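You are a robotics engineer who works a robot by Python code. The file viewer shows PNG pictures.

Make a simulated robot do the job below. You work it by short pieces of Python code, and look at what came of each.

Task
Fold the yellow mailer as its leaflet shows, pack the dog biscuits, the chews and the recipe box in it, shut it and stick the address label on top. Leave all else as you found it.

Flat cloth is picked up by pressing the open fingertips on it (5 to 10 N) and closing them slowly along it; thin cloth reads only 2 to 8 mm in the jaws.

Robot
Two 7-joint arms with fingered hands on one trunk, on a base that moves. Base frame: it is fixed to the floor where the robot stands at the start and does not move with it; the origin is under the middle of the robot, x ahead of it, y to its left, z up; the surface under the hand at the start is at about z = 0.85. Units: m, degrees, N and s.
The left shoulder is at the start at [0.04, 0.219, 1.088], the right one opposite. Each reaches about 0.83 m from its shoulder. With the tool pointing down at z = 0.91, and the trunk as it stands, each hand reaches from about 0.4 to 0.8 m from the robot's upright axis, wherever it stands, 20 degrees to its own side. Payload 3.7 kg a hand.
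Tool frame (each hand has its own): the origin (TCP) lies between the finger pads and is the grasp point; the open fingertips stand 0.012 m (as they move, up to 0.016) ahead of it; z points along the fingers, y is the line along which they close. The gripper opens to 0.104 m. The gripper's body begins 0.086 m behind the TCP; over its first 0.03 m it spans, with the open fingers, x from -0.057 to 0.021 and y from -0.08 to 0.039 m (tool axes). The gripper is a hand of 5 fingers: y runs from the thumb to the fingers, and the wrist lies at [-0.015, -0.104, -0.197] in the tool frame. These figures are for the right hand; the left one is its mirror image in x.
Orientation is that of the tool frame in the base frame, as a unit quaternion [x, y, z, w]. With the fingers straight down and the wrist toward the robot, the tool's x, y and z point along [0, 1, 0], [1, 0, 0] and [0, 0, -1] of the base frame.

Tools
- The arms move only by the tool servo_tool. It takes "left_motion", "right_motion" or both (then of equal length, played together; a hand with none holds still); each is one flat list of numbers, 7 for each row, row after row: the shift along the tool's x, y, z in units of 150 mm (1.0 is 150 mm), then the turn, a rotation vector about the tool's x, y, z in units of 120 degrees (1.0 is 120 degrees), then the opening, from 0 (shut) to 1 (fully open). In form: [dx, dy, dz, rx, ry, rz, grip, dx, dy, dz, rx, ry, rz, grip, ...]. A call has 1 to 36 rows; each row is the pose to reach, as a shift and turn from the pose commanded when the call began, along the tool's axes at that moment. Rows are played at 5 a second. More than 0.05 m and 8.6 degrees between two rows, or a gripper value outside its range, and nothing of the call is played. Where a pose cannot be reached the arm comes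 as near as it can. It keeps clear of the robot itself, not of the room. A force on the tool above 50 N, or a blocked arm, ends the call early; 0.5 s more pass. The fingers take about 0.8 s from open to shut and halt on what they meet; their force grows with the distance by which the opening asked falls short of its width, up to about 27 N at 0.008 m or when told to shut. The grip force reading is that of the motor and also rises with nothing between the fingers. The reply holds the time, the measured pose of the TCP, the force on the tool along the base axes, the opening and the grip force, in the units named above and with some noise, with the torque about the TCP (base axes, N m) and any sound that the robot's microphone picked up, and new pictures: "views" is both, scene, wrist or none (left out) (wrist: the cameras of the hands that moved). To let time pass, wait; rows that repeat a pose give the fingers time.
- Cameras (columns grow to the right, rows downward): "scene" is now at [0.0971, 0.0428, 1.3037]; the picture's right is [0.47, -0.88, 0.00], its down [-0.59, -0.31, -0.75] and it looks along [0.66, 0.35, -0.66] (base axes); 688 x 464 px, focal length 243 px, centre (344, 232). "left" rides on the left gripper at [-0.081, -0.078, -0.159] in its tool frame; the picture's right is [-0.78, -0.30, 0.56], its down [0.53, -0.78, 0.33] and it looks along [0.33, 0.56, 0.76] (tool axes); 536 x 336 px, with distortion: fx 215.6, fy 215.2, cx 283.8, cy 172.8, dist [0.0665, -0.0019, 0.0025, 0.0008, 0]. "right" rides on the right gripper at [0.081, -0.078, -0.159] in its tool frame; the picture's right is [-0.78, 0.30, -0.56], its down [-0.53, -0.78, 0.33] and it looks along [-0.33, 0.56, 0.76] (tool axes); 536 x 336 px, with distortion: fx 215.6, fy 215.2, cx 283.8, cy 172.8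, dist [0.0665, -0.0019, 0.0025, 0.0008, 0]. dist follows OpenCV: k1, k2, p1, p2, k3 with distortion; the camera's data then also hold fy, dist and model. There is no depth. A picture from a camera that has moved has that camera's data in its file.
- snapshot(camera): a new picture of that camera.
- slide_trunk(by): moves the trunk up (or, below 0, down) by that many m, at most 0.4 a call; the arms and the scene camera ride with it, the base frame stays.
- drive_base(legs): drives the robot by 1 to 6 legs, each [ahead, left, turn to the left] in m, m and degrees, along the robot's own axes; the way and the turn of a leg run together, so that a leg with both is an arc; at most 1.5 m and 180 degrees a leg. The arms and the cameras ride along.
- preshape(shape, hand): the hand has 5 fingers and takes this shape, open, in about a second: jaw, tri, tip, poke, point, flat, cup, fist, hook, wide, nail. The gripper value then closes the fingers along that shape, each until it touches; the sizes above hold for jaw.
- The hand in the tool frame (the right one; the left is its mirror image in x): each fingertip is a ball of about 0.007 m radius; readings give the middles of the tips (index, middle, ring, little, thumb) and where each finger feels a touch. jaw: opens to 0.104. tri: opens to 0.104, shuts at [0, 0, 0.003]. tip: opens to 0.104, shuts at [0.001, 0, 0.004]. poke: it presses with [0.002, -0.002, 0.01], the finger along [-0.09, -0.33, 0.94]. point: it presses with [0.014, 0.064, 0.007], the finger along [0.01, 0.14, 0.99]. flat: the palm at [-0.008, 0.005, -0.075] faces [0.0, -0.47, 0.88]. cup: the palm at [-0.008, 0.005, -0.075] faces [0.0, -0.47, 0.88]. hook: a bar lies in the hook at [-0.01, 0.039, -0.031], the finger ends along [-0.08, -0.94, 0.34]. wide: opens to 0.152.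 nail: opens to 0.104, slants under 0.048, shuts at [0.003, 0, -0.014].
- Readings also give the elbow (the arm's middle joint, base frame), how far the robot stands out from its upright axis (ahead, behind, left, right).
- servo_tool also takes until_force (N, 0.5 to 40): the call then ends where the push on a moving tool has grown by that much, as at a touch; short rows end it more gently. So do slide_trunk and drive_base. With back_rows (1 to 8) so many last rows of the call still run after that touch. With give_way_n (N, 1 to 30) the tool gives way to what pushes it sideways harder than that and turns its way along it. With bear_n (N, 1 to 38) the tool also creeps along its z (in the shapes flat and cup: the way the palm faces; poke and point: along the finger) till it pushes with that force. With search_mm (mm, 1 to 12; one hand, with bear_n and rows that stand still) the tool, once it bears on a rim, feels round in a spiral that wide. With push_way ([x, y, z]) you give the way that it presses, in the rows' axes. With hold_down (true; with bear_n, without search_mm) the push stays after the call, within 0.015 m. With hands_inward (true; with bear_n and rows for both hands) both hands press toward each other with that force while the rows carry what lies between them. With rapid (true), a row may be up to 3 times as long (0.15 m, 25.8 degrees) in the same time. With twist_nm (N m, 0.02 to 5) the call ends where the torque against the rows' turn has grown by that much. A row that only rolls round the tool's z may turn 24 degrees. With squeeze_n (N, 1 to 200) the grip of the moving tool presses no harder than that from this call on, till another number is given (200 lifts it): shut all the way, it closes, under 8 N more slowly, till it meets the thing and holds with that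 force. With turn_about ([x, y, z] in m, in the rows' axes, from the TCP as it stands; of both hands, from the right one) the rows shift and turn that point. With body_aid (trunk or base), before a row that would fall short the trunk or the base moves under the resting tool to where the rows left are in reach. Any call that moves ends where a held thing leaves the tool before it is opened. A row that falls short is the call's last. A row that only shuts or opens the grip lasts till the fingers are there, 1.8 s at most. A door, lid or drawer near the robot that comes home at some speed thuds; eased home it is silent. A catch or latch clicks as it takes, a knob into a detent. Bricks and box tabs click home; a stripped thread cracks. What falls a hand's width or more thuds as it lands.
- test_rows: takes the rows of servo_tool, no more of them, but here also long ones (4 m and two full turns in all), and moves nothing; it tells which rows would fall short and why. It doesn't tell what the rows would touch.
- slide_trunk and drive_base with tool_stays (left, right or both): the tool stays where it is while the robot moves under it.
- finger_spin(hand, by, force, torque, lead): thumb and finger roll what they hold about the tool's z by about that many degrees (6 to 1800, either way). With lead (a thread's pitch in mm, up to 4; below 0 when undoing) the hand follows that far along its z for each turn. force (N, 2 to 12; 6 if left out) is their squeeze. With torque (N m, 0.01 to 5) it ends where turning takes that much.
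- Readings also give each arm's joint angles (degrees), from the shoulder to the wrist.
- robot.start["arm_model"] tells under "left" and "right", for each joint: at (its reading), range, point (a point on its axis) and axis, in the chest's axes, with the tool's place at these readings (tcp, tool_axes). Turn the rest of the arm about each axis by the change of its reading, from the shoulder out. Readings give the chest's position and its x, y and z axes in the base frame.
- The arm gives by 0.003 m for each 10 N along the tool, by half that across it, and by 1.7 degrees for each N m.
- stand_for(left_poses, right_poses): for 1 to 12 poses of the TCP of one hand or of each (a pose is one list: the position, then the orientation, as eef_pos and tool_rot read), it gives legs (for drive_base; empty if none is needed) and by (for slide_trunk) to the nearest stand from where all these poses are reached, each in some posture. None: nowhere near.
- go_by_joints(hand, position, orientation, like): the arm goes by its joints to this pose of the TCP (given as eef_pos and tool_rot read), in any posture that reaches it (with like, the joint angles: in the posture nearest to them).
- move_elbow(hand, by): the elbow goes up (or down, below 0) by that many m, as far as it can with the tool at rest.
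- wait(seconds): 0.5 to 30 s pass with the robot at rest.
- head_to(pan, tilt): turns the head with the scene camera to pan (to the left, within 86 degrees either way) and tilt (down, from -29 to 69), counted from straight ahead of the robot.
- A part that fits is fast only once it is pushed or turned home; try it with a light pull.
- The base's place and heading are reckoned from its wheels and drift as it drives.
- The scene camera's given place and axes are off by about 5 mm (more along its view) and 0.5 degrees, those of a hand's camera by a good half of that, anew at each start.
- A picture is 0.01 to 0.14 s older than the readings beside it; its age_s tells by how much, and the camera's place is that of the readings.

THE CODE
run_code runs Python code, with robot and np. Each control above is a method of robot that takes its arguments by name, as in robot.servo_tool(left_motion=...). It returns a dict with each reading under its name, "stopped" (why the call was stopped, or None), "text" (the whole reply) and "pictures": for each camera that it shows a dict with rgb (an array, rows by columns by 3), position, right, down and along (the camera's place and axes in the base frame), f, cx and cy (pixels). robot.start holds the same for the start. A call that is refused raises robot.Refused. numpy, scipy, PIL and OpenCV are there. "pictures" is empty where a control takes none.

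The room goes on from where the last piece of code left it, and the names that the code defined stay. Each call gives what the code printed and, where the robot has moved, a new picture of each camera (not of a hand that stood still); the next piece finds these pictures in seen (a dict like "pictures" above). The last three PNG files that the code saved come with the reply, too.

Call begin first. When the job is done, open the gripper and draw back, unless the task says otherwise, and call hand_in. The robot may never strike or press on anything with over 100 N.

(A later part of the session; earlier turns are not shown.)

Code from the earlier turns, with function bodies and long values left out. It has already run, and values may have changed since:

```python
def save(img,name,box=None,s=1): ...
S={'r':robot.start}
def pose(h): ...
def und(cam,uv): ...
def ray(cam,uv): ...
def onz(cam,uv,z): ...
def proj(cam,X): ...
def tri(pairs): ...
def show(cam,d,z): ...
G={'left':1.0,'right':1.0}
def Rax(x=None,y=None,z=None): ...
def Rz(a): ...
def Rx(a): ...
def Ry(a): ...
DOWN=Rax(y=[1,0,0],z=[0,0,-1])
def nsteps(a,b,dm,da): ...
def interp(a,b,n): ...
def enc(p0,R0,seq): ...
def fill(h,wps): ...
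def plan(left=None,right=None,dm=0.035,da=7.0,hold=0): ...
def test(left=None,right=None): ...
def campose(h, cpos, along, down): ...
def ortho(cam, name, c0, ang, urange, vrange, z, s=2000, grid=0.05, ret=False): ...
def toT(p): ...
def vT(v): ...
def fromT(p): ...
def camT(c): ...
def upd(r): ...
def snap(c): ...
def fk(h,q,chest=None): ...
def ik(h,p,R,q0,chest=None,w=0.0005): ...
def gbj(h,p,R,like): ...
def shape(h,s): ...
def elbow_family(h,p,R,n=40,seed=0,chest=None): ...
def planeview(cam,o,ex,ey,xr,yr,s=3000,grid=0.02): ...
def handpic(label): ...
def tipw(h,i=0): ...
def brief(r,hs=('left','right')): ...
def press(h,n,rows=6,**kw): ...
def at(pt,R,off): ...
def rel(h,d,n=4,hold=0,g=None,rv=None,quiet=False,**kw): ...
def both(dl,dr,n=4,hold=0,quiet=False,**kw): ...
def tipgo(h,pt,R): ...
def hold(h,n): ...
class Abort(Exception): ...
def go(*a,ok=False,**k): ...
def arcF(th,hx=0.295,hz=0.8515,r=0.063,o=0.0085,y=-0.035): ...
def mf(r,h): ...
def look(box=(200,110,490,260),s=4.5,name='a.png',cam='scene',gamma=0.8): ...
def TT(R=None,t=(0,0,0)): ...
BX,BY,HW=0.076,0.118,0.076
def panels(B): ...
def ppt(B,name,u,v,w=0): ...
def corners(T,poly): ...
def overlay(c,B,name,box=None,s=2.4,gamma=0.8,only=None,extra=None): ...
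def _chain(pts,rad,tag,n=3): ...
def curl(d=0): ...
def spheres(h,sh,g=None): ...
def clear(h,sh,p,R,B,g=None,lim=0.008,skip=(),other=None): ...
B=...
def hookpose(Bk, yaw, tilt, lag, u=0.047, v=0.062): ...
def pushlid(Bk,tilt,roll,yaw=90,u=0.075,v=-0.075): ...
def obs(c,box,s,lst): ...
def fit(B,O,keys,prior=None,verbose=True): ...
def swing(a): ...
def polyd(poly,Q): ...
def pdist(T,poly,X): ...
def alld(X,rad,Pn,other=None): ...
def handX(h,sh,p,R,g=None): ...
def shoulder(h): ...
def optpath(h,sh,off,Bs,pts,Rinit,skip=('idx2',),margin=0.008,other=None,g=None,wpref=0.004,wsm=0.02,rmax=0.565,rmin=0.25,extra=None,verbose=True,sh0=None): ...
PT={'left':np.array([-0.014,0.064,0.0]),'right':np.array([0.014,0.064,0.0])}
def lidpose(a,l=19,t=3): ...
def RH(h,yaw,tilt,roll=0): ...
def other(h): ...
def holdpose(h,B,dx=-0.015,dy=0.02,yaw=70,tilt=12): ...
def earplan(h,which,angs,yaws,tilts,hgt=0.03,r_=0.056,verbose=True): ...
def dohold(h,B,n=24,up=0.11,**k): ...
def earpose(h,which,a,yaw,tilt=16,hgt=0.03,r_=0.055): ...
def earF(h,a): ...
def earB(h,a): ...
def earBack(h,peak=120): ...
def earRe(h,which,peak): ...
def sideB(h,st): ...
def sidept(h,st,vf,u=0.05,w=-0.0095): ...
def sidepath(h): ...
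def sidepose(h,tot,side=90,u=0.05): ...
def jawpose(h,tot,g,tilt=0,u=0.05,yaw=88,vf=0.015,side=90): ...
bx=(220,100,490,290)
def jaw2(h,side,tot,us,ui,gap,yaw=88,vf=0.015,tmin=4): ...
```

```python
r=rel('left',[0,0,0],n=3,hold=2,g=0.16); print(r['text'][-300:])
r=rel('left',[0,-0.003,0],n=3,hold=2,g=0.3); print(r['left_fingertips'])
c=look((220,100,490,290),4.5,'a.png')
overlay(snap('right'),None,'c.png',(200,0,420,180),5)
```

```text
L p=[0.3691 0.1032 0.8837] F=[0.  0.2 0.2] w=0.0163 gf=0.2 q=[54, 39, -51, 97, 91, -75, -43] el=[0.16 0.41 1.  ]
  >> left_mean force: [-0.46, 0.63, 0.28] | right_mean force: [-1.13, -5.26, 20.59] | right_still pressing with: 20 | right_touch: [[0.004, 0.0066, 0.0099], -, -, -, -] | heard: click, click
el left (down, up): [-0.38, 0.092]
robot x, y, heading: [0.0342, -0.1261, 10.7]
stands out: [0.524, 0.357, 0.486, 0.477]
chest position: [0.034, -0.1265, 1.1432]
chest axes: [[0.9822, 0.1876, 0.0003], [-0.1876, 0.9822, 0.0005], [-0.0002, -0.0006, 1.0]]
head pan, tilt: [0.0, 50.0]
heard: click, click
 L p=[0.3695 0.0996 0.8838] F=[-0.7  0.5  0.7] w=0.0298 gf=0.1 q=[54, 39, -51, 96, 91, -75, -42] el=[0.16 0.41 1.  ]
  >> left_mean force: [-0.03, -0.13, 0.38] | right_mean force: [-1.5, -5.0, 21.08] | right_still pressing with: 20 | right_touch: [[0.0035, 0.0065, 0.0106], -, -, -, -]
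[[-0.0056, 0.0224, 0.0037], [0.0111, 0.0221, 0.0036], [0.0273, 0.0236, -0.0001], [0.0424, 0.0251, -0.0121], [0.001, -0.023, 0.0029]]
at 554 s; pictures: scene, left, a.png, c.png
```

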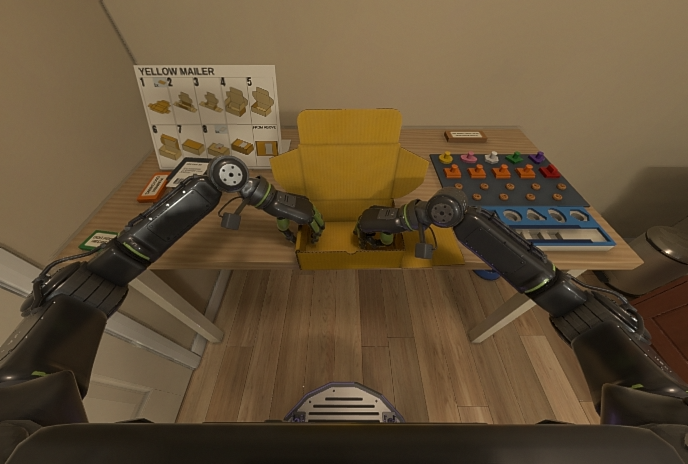

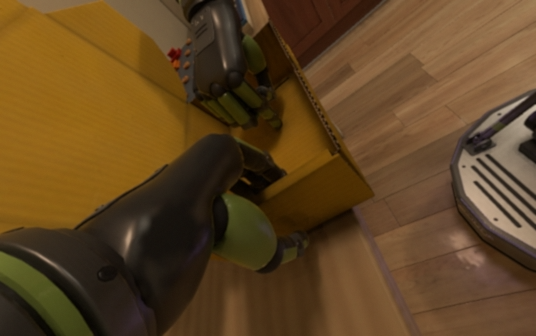

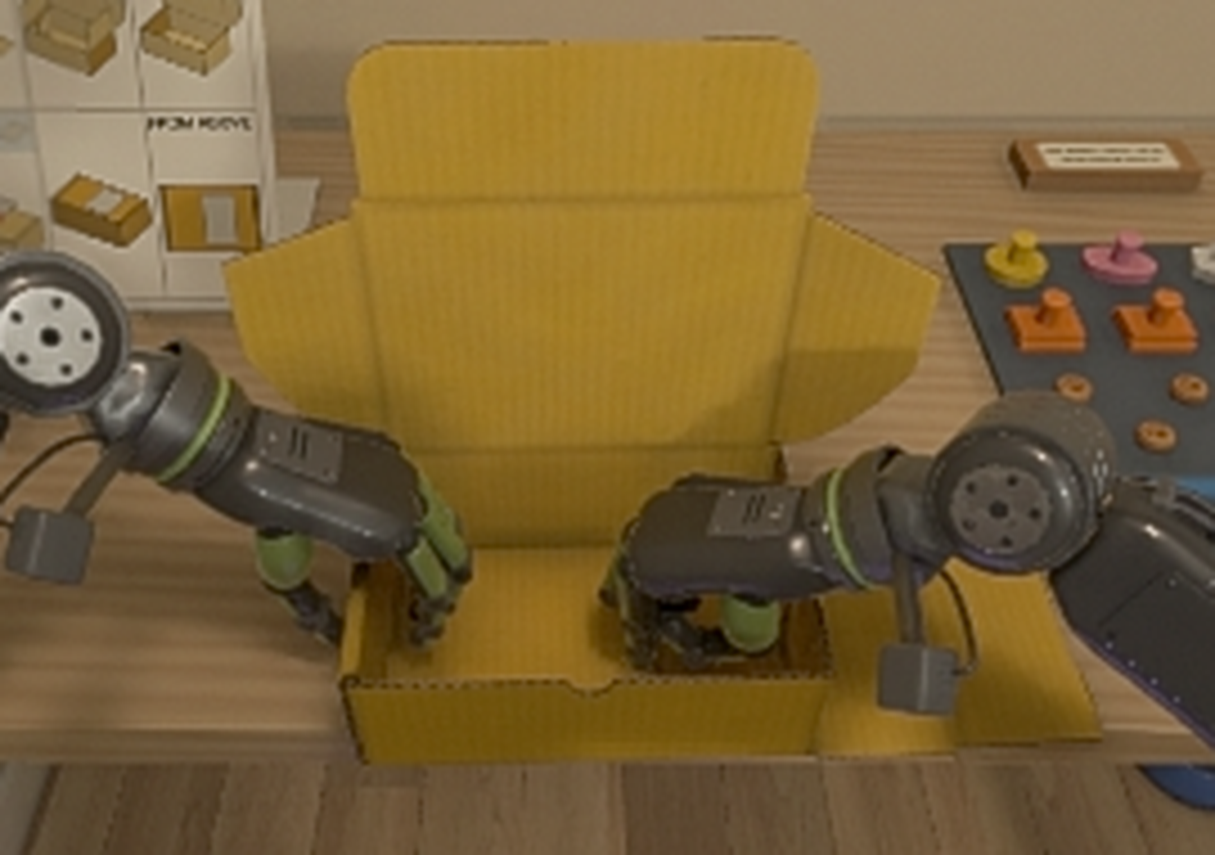

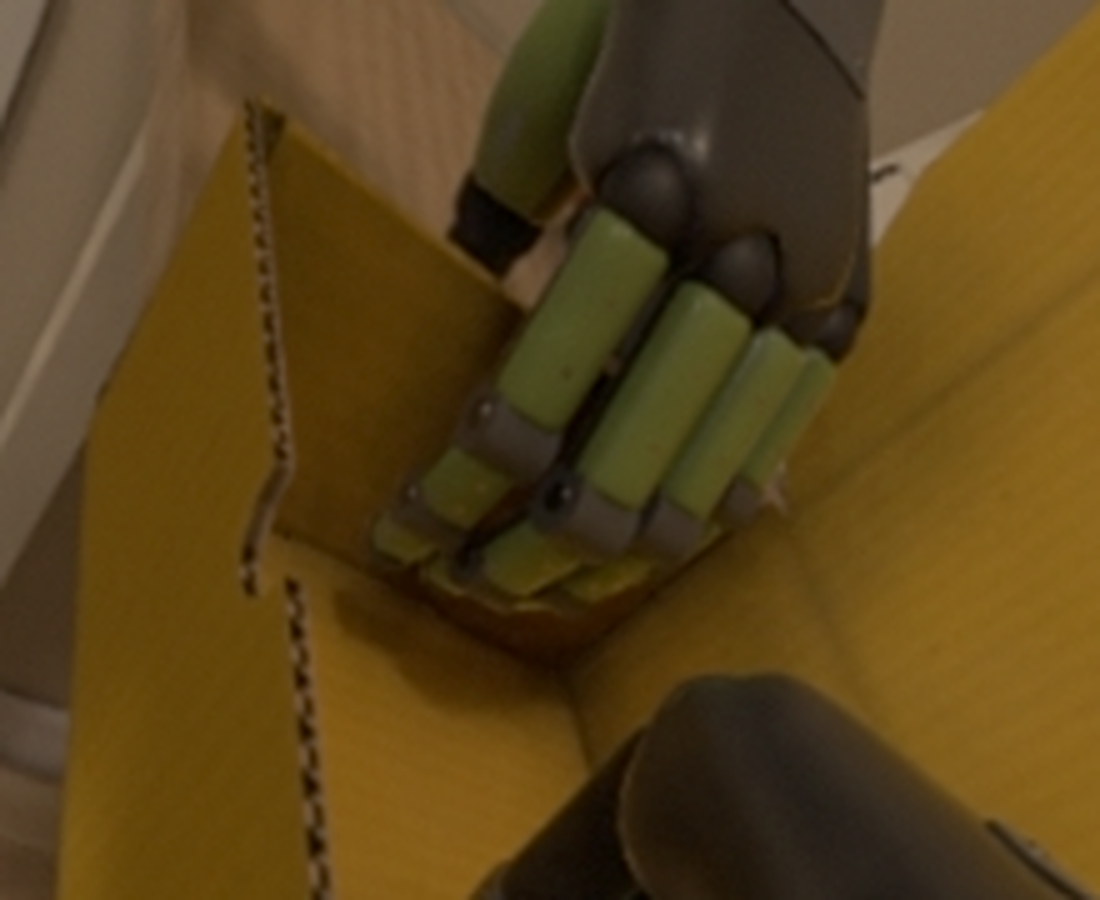

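```python
B.update(sL=90,tL=90,iL=90)
r=rel('left',[0,0.003,0],n=2,g=0.4,quiet=True)
p,R=pose('left'); r=go(left=[(p+[0,0,0.075],R),(p+[-0.03,0.04,0.13],R)],dm=0.02)
G['right']=0
r=rel('right',[0,0,0.015],n=3,quiet=True)
p,R=pose('right'); r=go(right=[(p+[0,0,0.10],R),(p+[-0.05,-0.10,0.14],R)],dm=0.02)
c=look((220,100,490,290),4.5,'a.png')
overlay(snap('right'),B,'c.png',None,2.2)
overlay(snap('left'),B,'b.png',None,2.2)
```

```text
L p=[0.3393 0.1421 1.0154] F=[0.1 0.3 0.6] w=0.041 gf=0.0 q=[64, 45, -42, 104, 102, -87, -33] el=[0.16 0.44 1.05]
  >> right_still pressing with: 20 | right_touch: [[0.0041, 0.0067, 0.0105], -, -, -, -]
 R p=[ 0.3172 -0.147   1.0053] F=[ 0.5  0.6 -0.1] w=0.0 gf=0.1 q=[50, 55, -32, 119, 96, -74, -19] el=[ 0.1  -0.47  1.03]
at 561 s; pictures: scene, right, left, a.png, c.png, b.png
```

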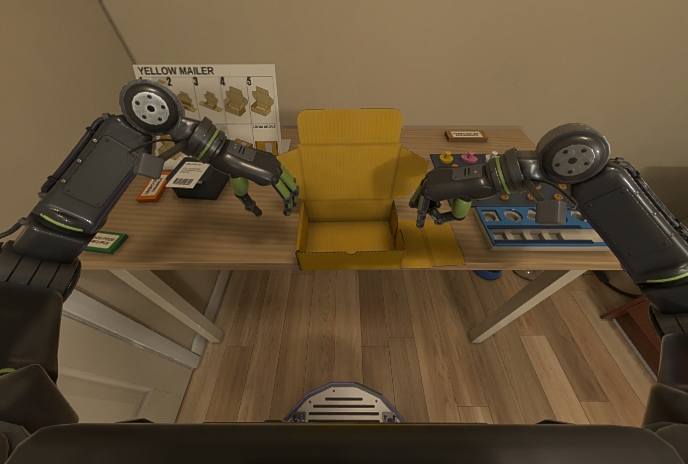

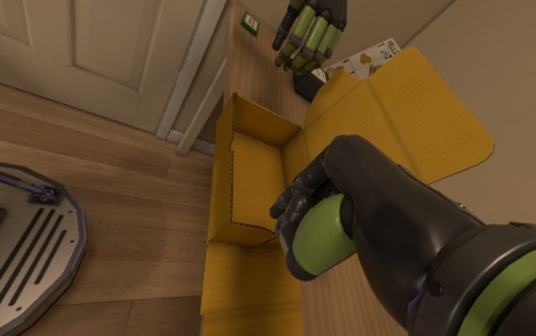

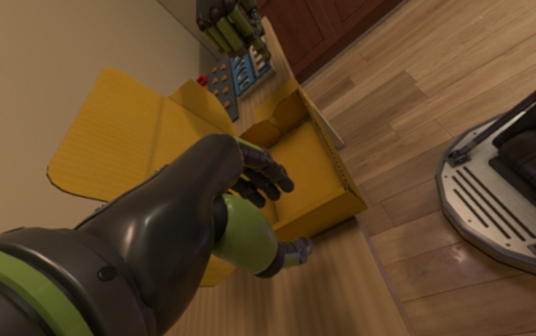

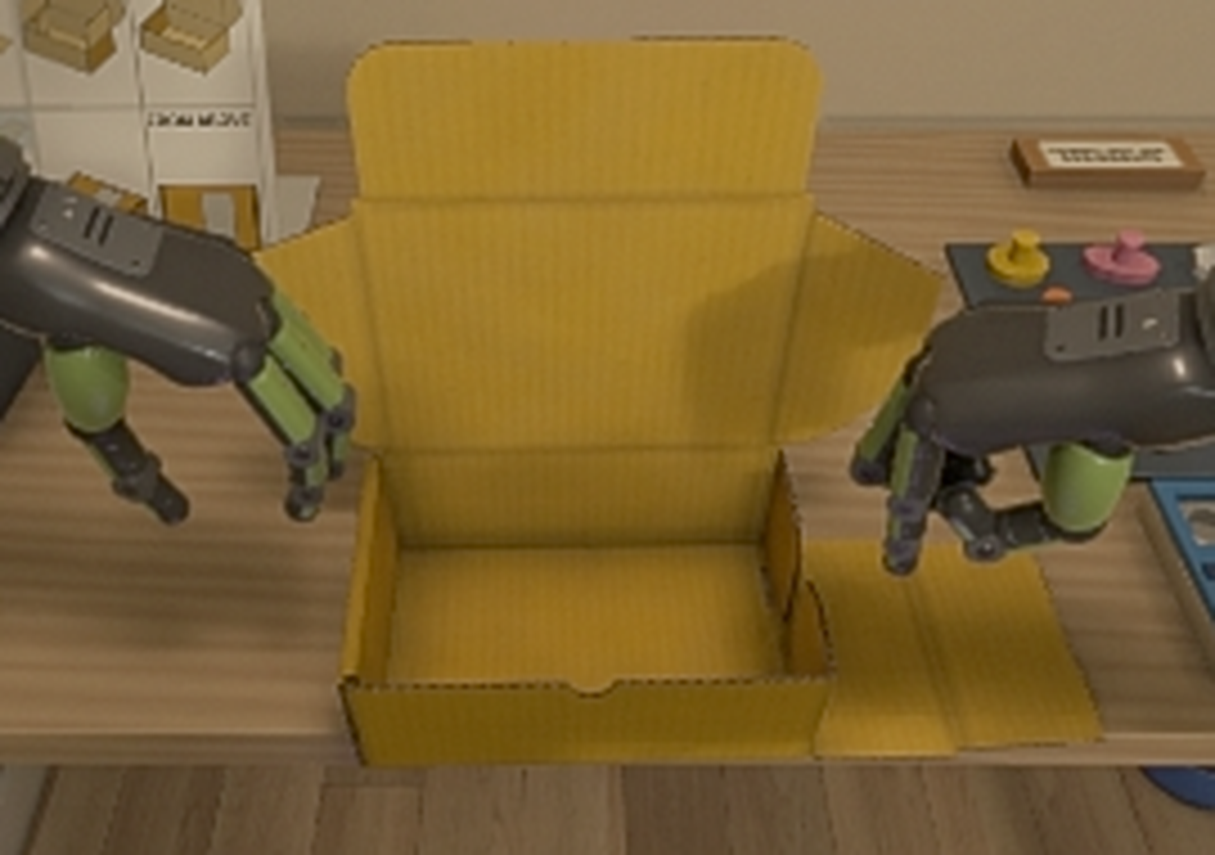

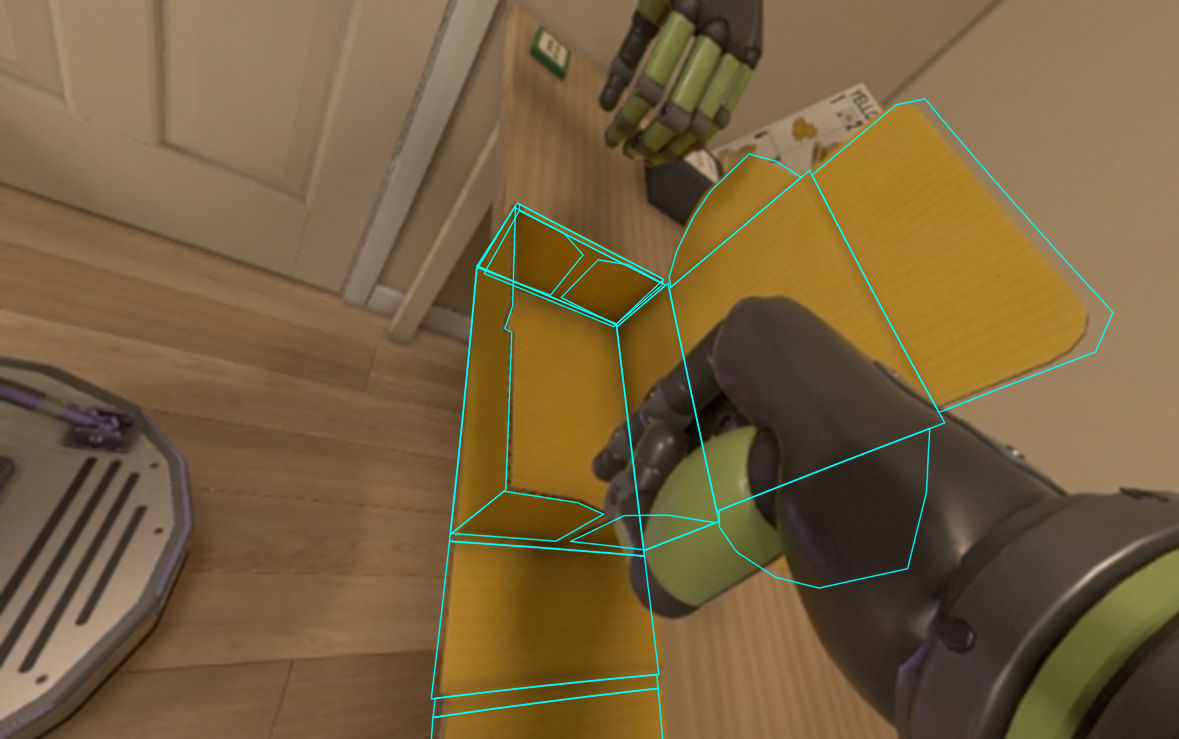

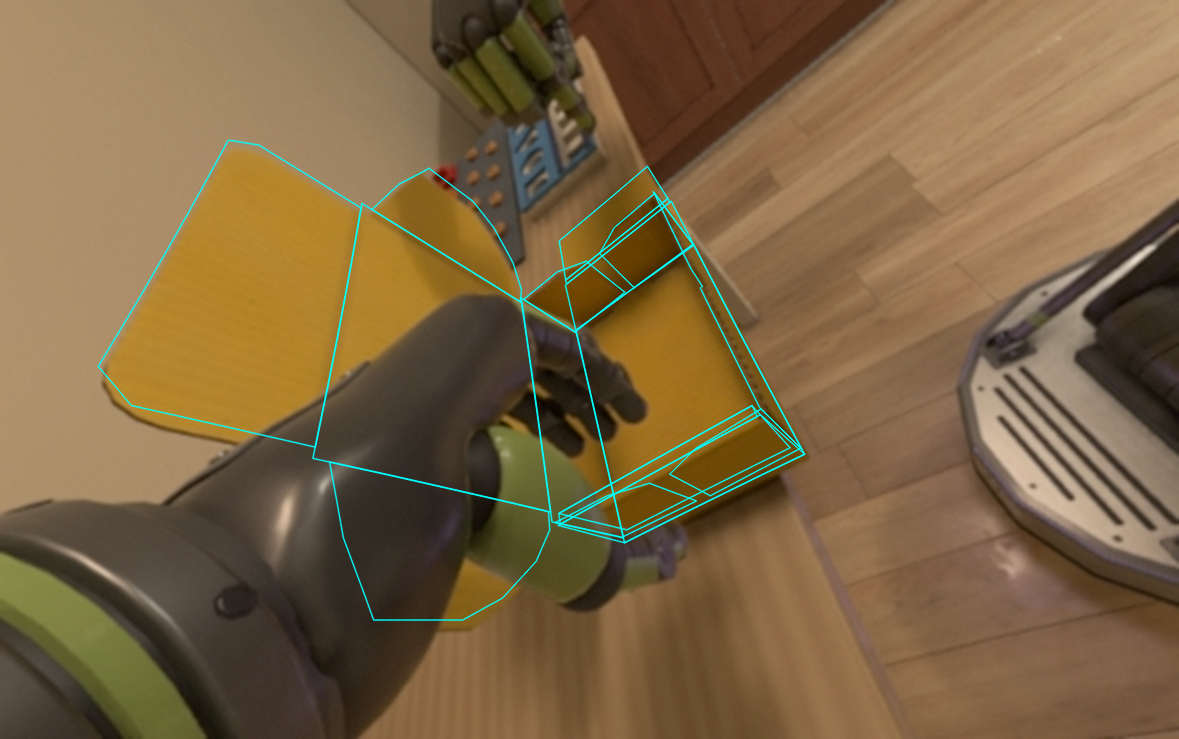

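```python
cs=c; cl=snap('left'); cr=snap('right')
O=obs(cs,bx,4.5,[('front',HW-.011,0,(592,694)),('front',HW,.114,(833,679)),('lid',.148,.107,(354,201)),('lid',.148,-.107,(812,197)),('iR',.074,-.070,(1101,738)),('dR',.068,.113,(939,279))])
O+=obs(cr,None,2.2,[('front',HW,.114,(503,491)),('sR',HW,-BX,(440,698)),('lid',.148,.107,(808,171)),('lid',.148,-.107,(940,414))])
O+=obs(cl,None,2.2,[('dR',.068,.113,(421,168)),('lid',.148,-.107,(361,206))])
B2=fit(B,O,['x','y','yaw','back','lid','dR','front'],prior={'back':0.5,'front':0.5})
overlay(cl,B2,'b.png',(140,50,330,170),6)
overlay(cs,B2,'a.png',(340,110,480,280),6)
```

```text
{'x': 0.3843, 'y': -0.0119, 'yaw': 1.6, 'back': 89.8, 'lid': -3.5, 'dR': 18.5, 'front': 86.7}
 res mm [2.4 1.5 3.3 2.1 3.4 6.7 4.4 3.  1.7 3.  5.5 3.2]
at 561 s; pictures: b.png, a.png
```

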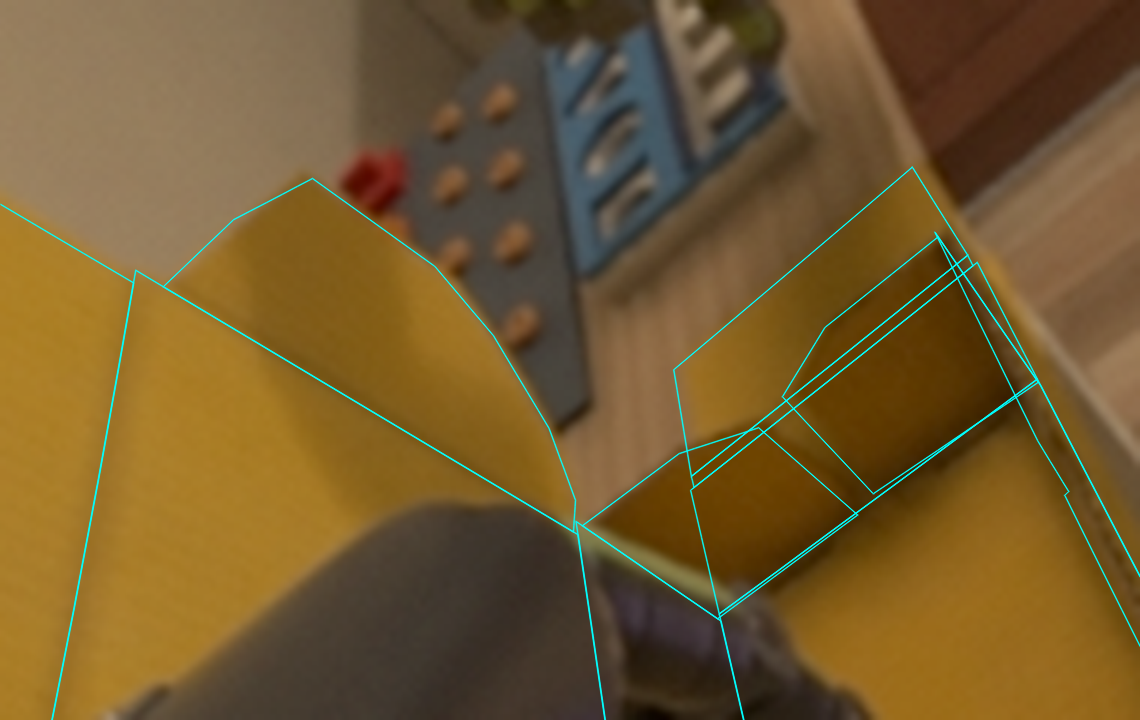

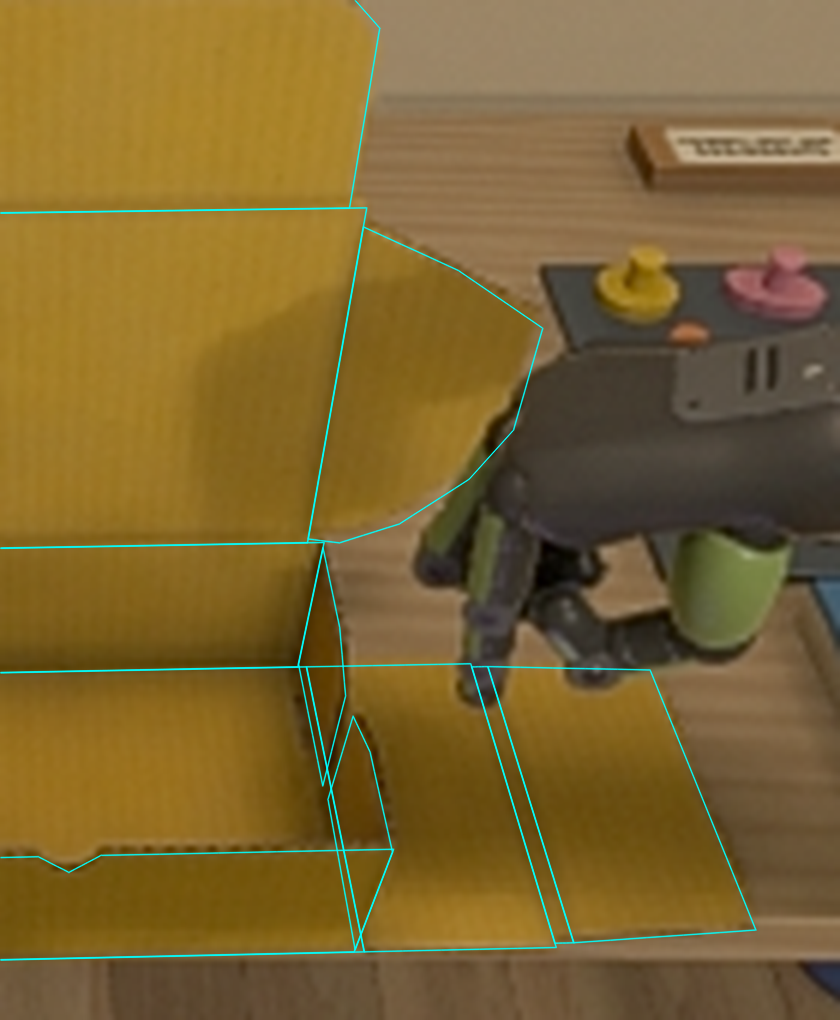

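```python
B.update(x=0.3825,y=-0.012,yaw=1.8,back=89,lid=-2,dR=16,front=88)
hp=holdpose('left',B,dx=-0.012,dy=0.06,yaw=70,tilt=12)
q,e,ea,el=ik('left',*hp,S['r']['left_joint angles']); print(hp[0].round(3),q,e,el,clear('left','poke',*hp,B,lim=0.01))
DS=[(-2,16,0.03),(-2,16,0.0085),(-8,4,0.0085),(-15,-10,0.0085),(-19,-28,0.0085)]
DP=[]; q=S['r']['right_joint angles']
for l,d,w in DS:
    b=dict(B,lid=l,dR=d); R=Rz(B['yaw'])*RH('right',22,45); p=at(ppt(b,'dR',0.046,0.055,w),R,PT['right']); DP.append((p,R))
    q,e,ea,el=ik('right',p,R,q); print(p.round(3),q.round(),e,el.round(2),clear('right','point',p,R,b,lim=0.01,other=('left','poke')+hp))
```

```text
[ 0.372 -0.066  0.863] [ 47.3  18.9 -54.5  99.5  57.7 -61.8  -8.6] 0.0 [0.18  0.306 0.944] {'idx2-base': 0, 'idx2-table': 3}
[ 0.39  -0.185  0.94 ] [ -2.  21.   3. 130.  40. -46. -12.] 0.0 [-0.04 -0.33  0.84] {}
[ 0.411 -0.19   0.939] [  2.  22.   3. 126.  42. -45. -12.] 0.0 [-0.02 -0.34  0.85] {'idx1-dR': 7, 'idx2-dR': 0}
[ 0.426 -0.193  0.939] [  4.  22.   2. 123.  43. -45. -13.] 0.0 [-0.01 -0.34  0.85] {'idx1-dR': 10, 'idx2-dR': 0}
[ 0.444 -0.194  0.936] [  7.  22.   1. 119.  43. -44. -14.] 0.0 [ 0.01 -0.34  0.85] {'idx2-dR': 0}
[ 0.461 -0.191  0.93 ] [ 10.  21.  -1. 115.  43. -42. -16.] 0.0 [ 0.02 -0.33  0.85] {'idx2-dR': 0}
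at 561 s; pictures: none, as the robot has not moved
```

```python
shape('left','poke'); G['left']=0
shape('right','point'); G['right']=0
DP=[]
for l,d,w in DS:
    b=dict(B,lid=l,dR=d); R=Rz(B['yaw'])*RH('right',38,42); p=at(ppt(b,'dR',0.046,0.055,w),R,PT['right']); DP.append((p,R))
go(right=[(DP[0][0]+[-0.03,-0.01,0.03],DP[0][1])],dm=0.025)
r=dohold('left',B,n=28,up=0.125,dx=-0.012,dy=0.06,yaw=70,tilt=12)
go(right=DP[:1],dm=0.02)
c=look((220,100,490,290),4.5,'a.png')
```

```text
left poke 0.0 [[-0.0018, 0.003, 0.0044], [0.0088, -0.0042, -0.0418], [0.0244, -0.0068, -0.0521], [0.0377, -0.0088, -0.0564], [-0.0105, 0.0008, -0.0384]]
right point 0.0 [[0.0138, 0.066, -0.001], [-0.0098, -0.008, -0.055], [-0.0238, -0.0109, -0.0571], [-0.0375, -0.0106, -0.0619], [0.0176, 0.033, -0.0265]]
 R p=[ 0.367  -0.2046  0.9733] F=[-0.4  0.1  0.6] w=0.096 gf=0.1 q=[2, 70, -11, 126, 77, -16, -8] el=[-0.03 -0.51  1.03]
hold at [ 0.3687 -0.0673  0.8609]
 L p=[ 0.3709 -0.0681  0.8618] F=[-0.1  3.9 28.8] w=0.0 gf=0.0 q=[52, 22, -62, 99, 61, -54, -5] el=[0.19 0.32 0.97]
  >> left_mean force: [0.67, 2.15, 20.57] | left_still pressing with: 28 | left_touch: [[-0.0047, 0.0017, 0.0103], -, -, -, -] | right_mean force: [-0.06, 0.0, 0.18]
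 R p=[ 0.4009 -0.1961  0.9427] F=[ 0.  -0.4 -0.2] w=0.096 gf=0.0 q=[12, 61, -21, 118, 78, -19, -17] el=[-0.   -0.49  0.99]
  >> left_still pressing with: 28 | left_touch: [[-0.0048, 0.0016, 0.0098], -, -, -, -]
at 575 s; pictures: scene, right, left, a.png
```

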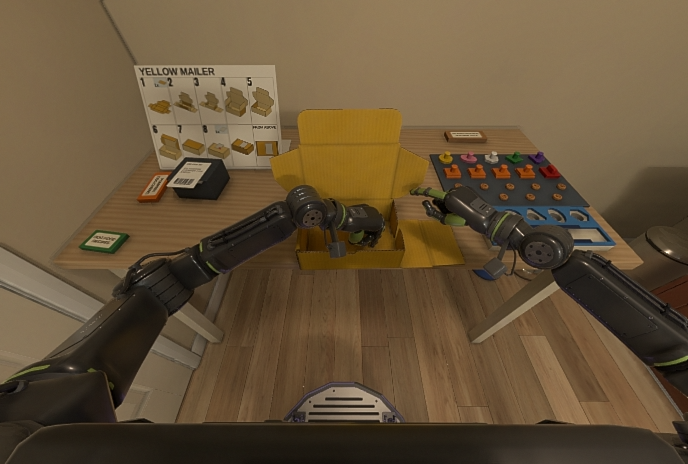

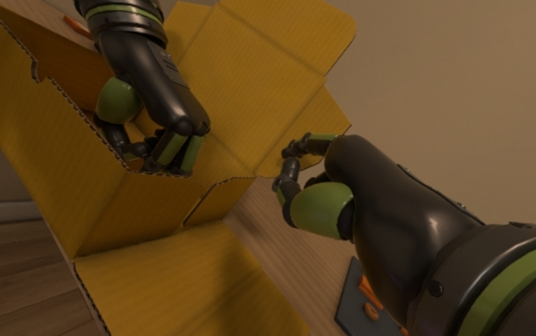

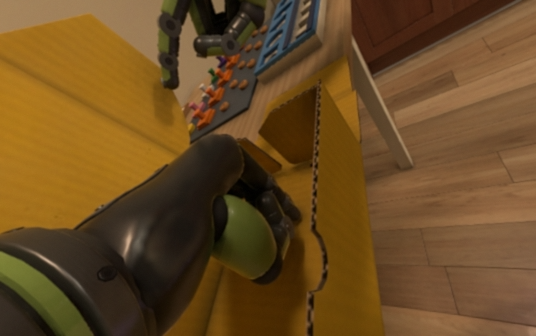

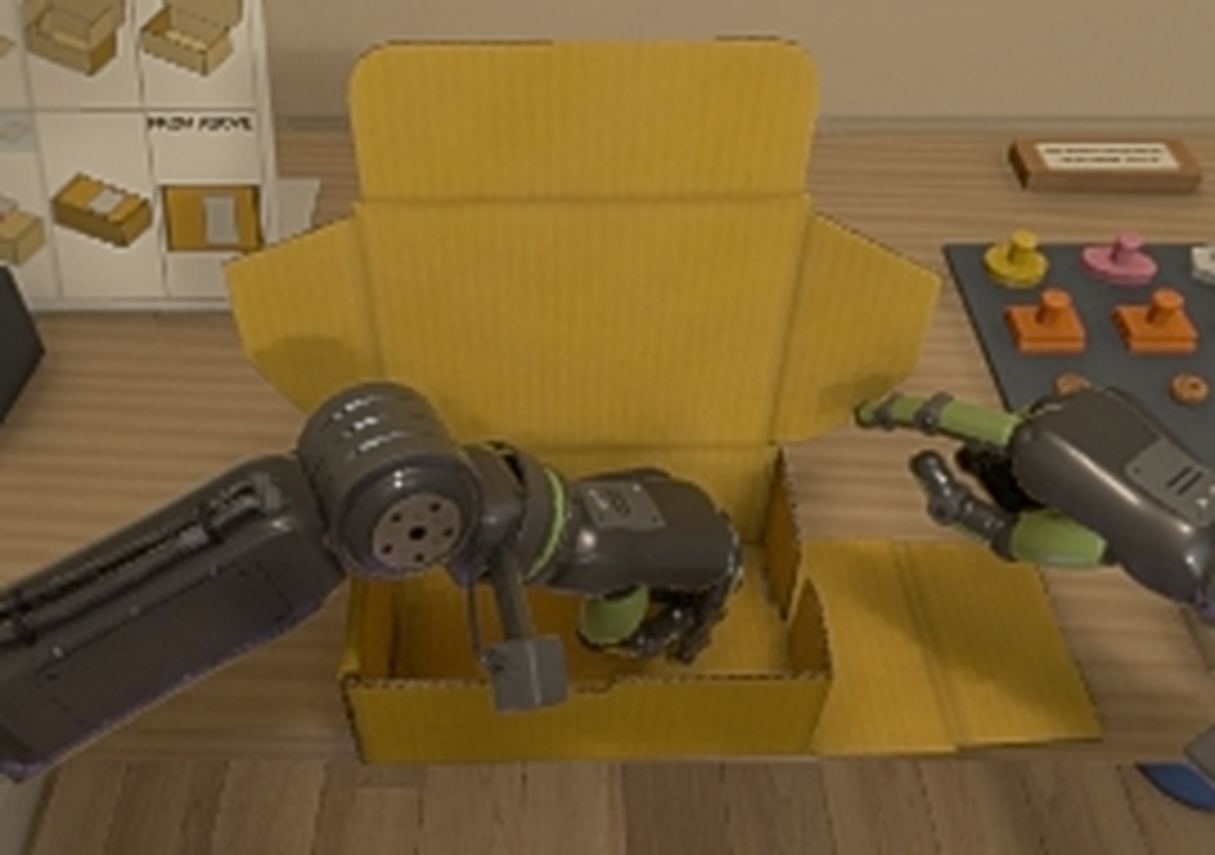

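```python
r=go(right=DP[1:4],dm=0.006,hold=1)
r=go(right=DP[4:],dm=0.006,hold=2)
c=look((220,100,490,290),4.5,'a.png')
overlay(snap('left'),B,'b.png',(0,0,400,250),3)
```

```text
R p=[ 0.4514 -0.2038  0.9369] F=[-1.5  1.  -0.1] w=0.096 gf=0.1 q=[22, 54, -25, 106, 87, -24, -28] el=[ 0.04 -0.47  0.97]
  >> left_still pressing with: 28 | left_touch: [[-0.0057, 0.0009, 0.0095], -, -, -, -] | right_touch: [[0.009, 0.069, 0.0053], -, -, -, -]
 R p=[ 0.4703 -0.2003  0.9331] F=[-2.9 -1.1 -0.2] w=0.0 gf=0.1 q=[25, 51, -26, 102, 88, -26, -31] el=[ 0.05 -0.46  0.96]
  >> left_mean force: [3.37, 0.33, 27.47] | left_still pressing with: 28 | left_touch: [[-0.0062, -0.0001, 0.0103], -, -, -, -] | right_mean force: [-2.58, -1.13, -0.2] | right_touch: [[0.0111, 0.0695, 0.0052], -, -, -, -]
at 580 s; pictures: scene, right, a.png, b.png
```

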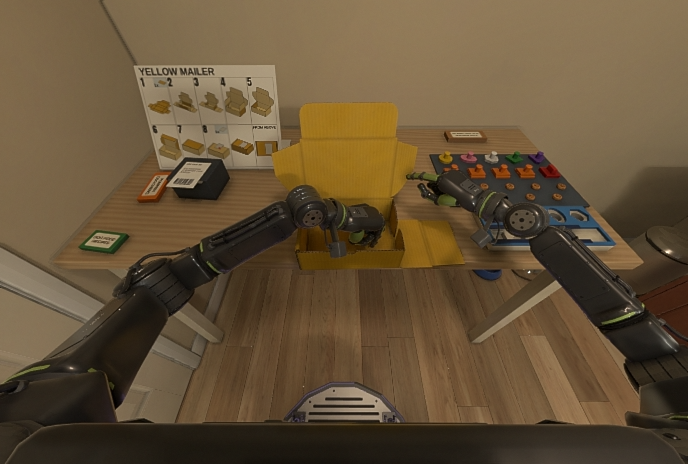

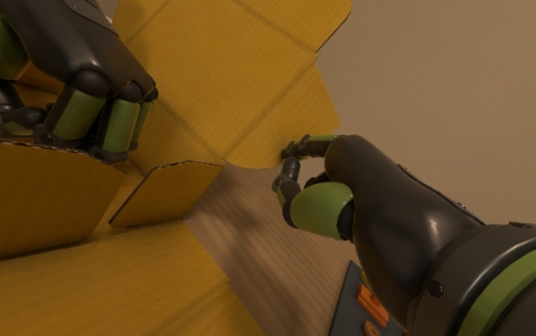

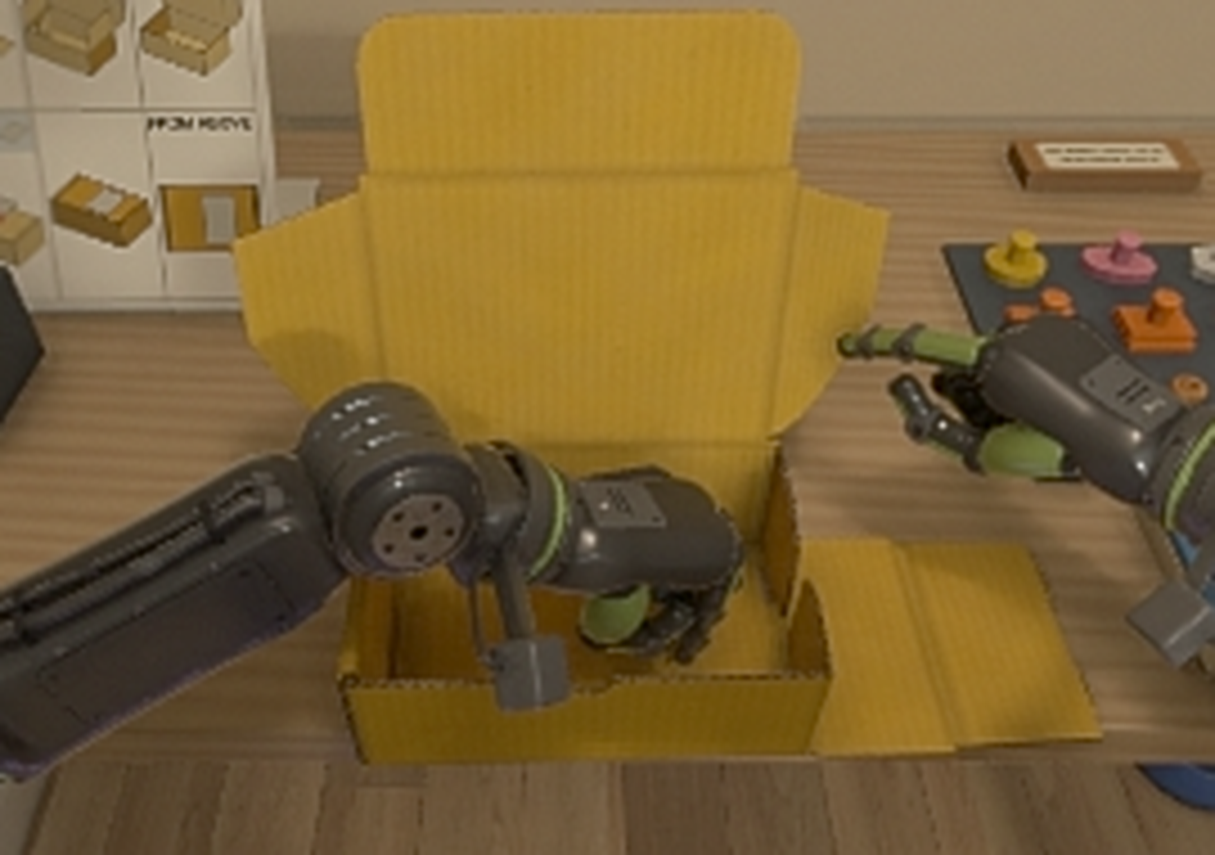

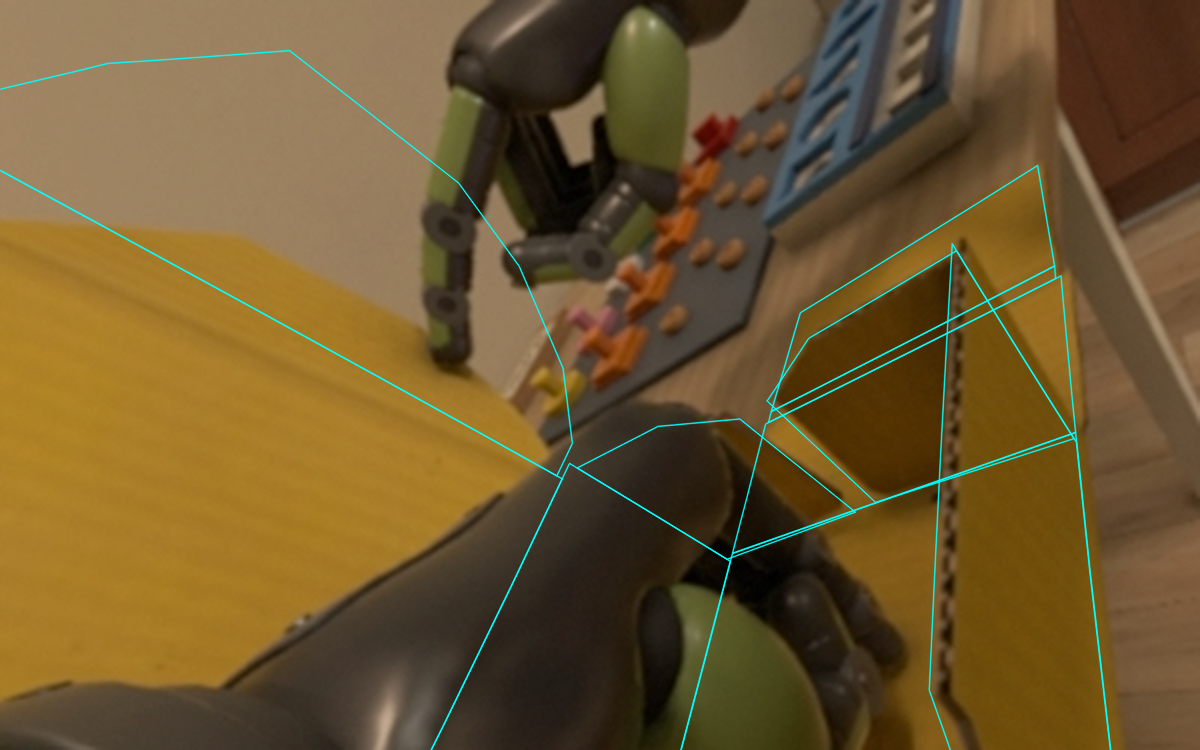

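```python
r=go(right=[DP[3],DP[1],DP[0]],dm=0.012,hold=1)
c=look((220,100,490,290),4.5,'a.png')
overlay(snap('left'),dict(B,dR=0),'b.png',(0,0,400,250),3)
```

```text
R p=[ 0.3984 -0.1933  0.9433] F=[-0.4 -0.4 -0.6] w=0.096 gf=0.1 q=[11, 61, -20, 119, 74, -20, -12] el=[-0.   -0.49  0.99]
  >> left_still pressing with: 28 | left_touch: [[-0.0045, -0.0046, 0.0082], -, -, -, -]
at 583 s; pictures: scene, right, a.png, b.png
```

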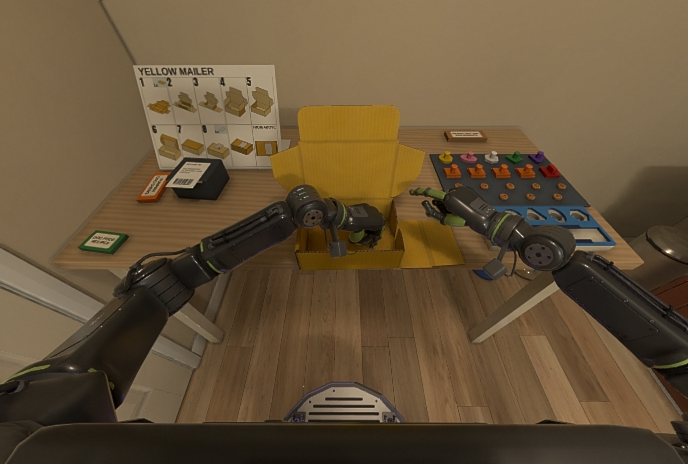

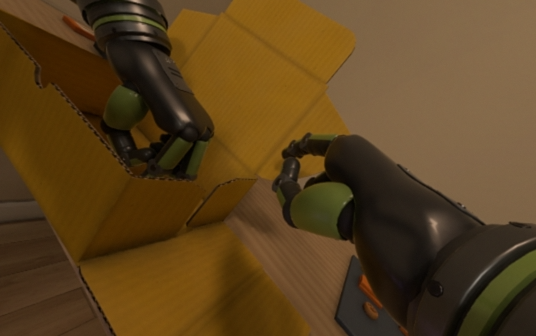

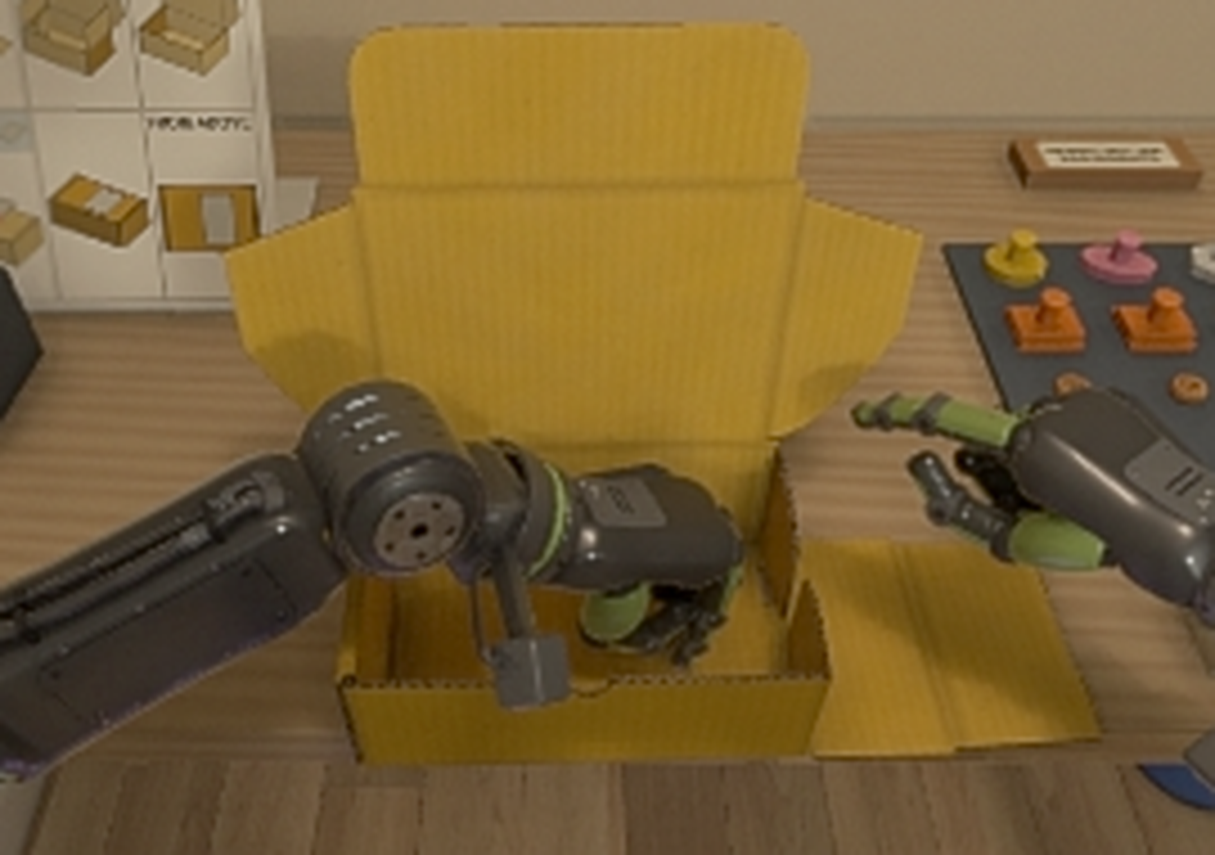

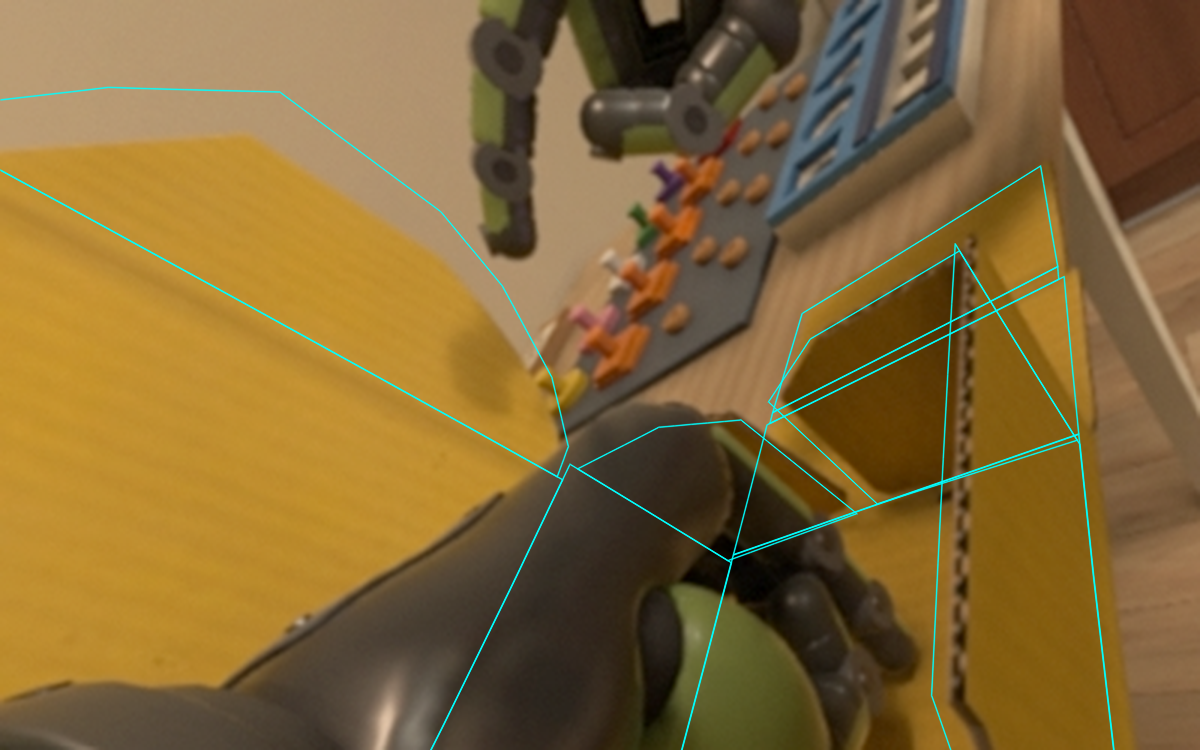

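```python
B.update(dR=-8,lid=-6,x=0.381)
r=rel('left',[0,0,0.02],n=4,quiet=True)
p,R=pose('left'); r=go(left=[(p+[0,0,0.09],R),(p+[-0.01,0.16,0.12],R)],dm=0.025)
R=RH('right',25,0); P0=ppt(B,'base',-0.076+0.022,-0.052,0.076-0.016)
print(clear('right','point',at(P0,R,PT['right']),R,B,lim=0.01),clear('right','point',at(P0+[-0.013,0,0],R,PT['right']),R,B,lim=0.01))
p,R0=pose('right')
r=go(right=[(p+[-0.05,0,0.06],R0),(at(P0+[0,0,0.06],R,PT['right']),R),(at(P0,R,PT['right']),R)],dm=0.02)
r=rel('right',[-0.0135-0.015,0,0],n=8,hold=1)
r=rel('right',[0.008,0,0],n=2,quiet=True); r=rel('right',[0,0,0.05],n=3,quiet=True)
c=look((220,100,490,290),4.5,'a.png')
overlay(snap('right'),None,'c.png',None,2.2)
```

```text
L p=[0.3613 0.0939 0.9824] F=[-0.3 -0.1 -0.8] w=0.0 gf=0.1 q=[58, 45, -45, 112, 87, -69, -13] el=[0.15 0.43 1.03]
{'mid0-front': 6, 'mid1-front': 8, 'thb2-front': 4} {'idx1-front': 6, 'idx2-front': 3}
 R p=[ 0.2743 -0.1075  0.9134] F=[-0.7 -0.2 -1.5] w=0.096 gf=0.1 q=[44, 42, -48, 140, 42, -95, 47] el=[ 0.13 -0.42  0.97]
  off right [-0.0023 -0.0021  0.0019] 0.7
 R p=[ 0.2581 -0.1057  0.9142] F=[0.6 1.3 0.6] w=0.096 gf=0.0 q=[42, 42, -48, 144, 41, -97, 50] el=[ 0.12 -0.42  0.97]
  >> right_touch: [[0.0153, 0.0549, -0.0156], -, -, -, -] | right hand out of reach, approached as far as the arm can: row 7 (row 7: joint 4 at its end (1 is at the shoulder); short by 0.006 m and 0.0 degrees)
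at 594 s; pictures: scene, right, left, a.png, c.png
```

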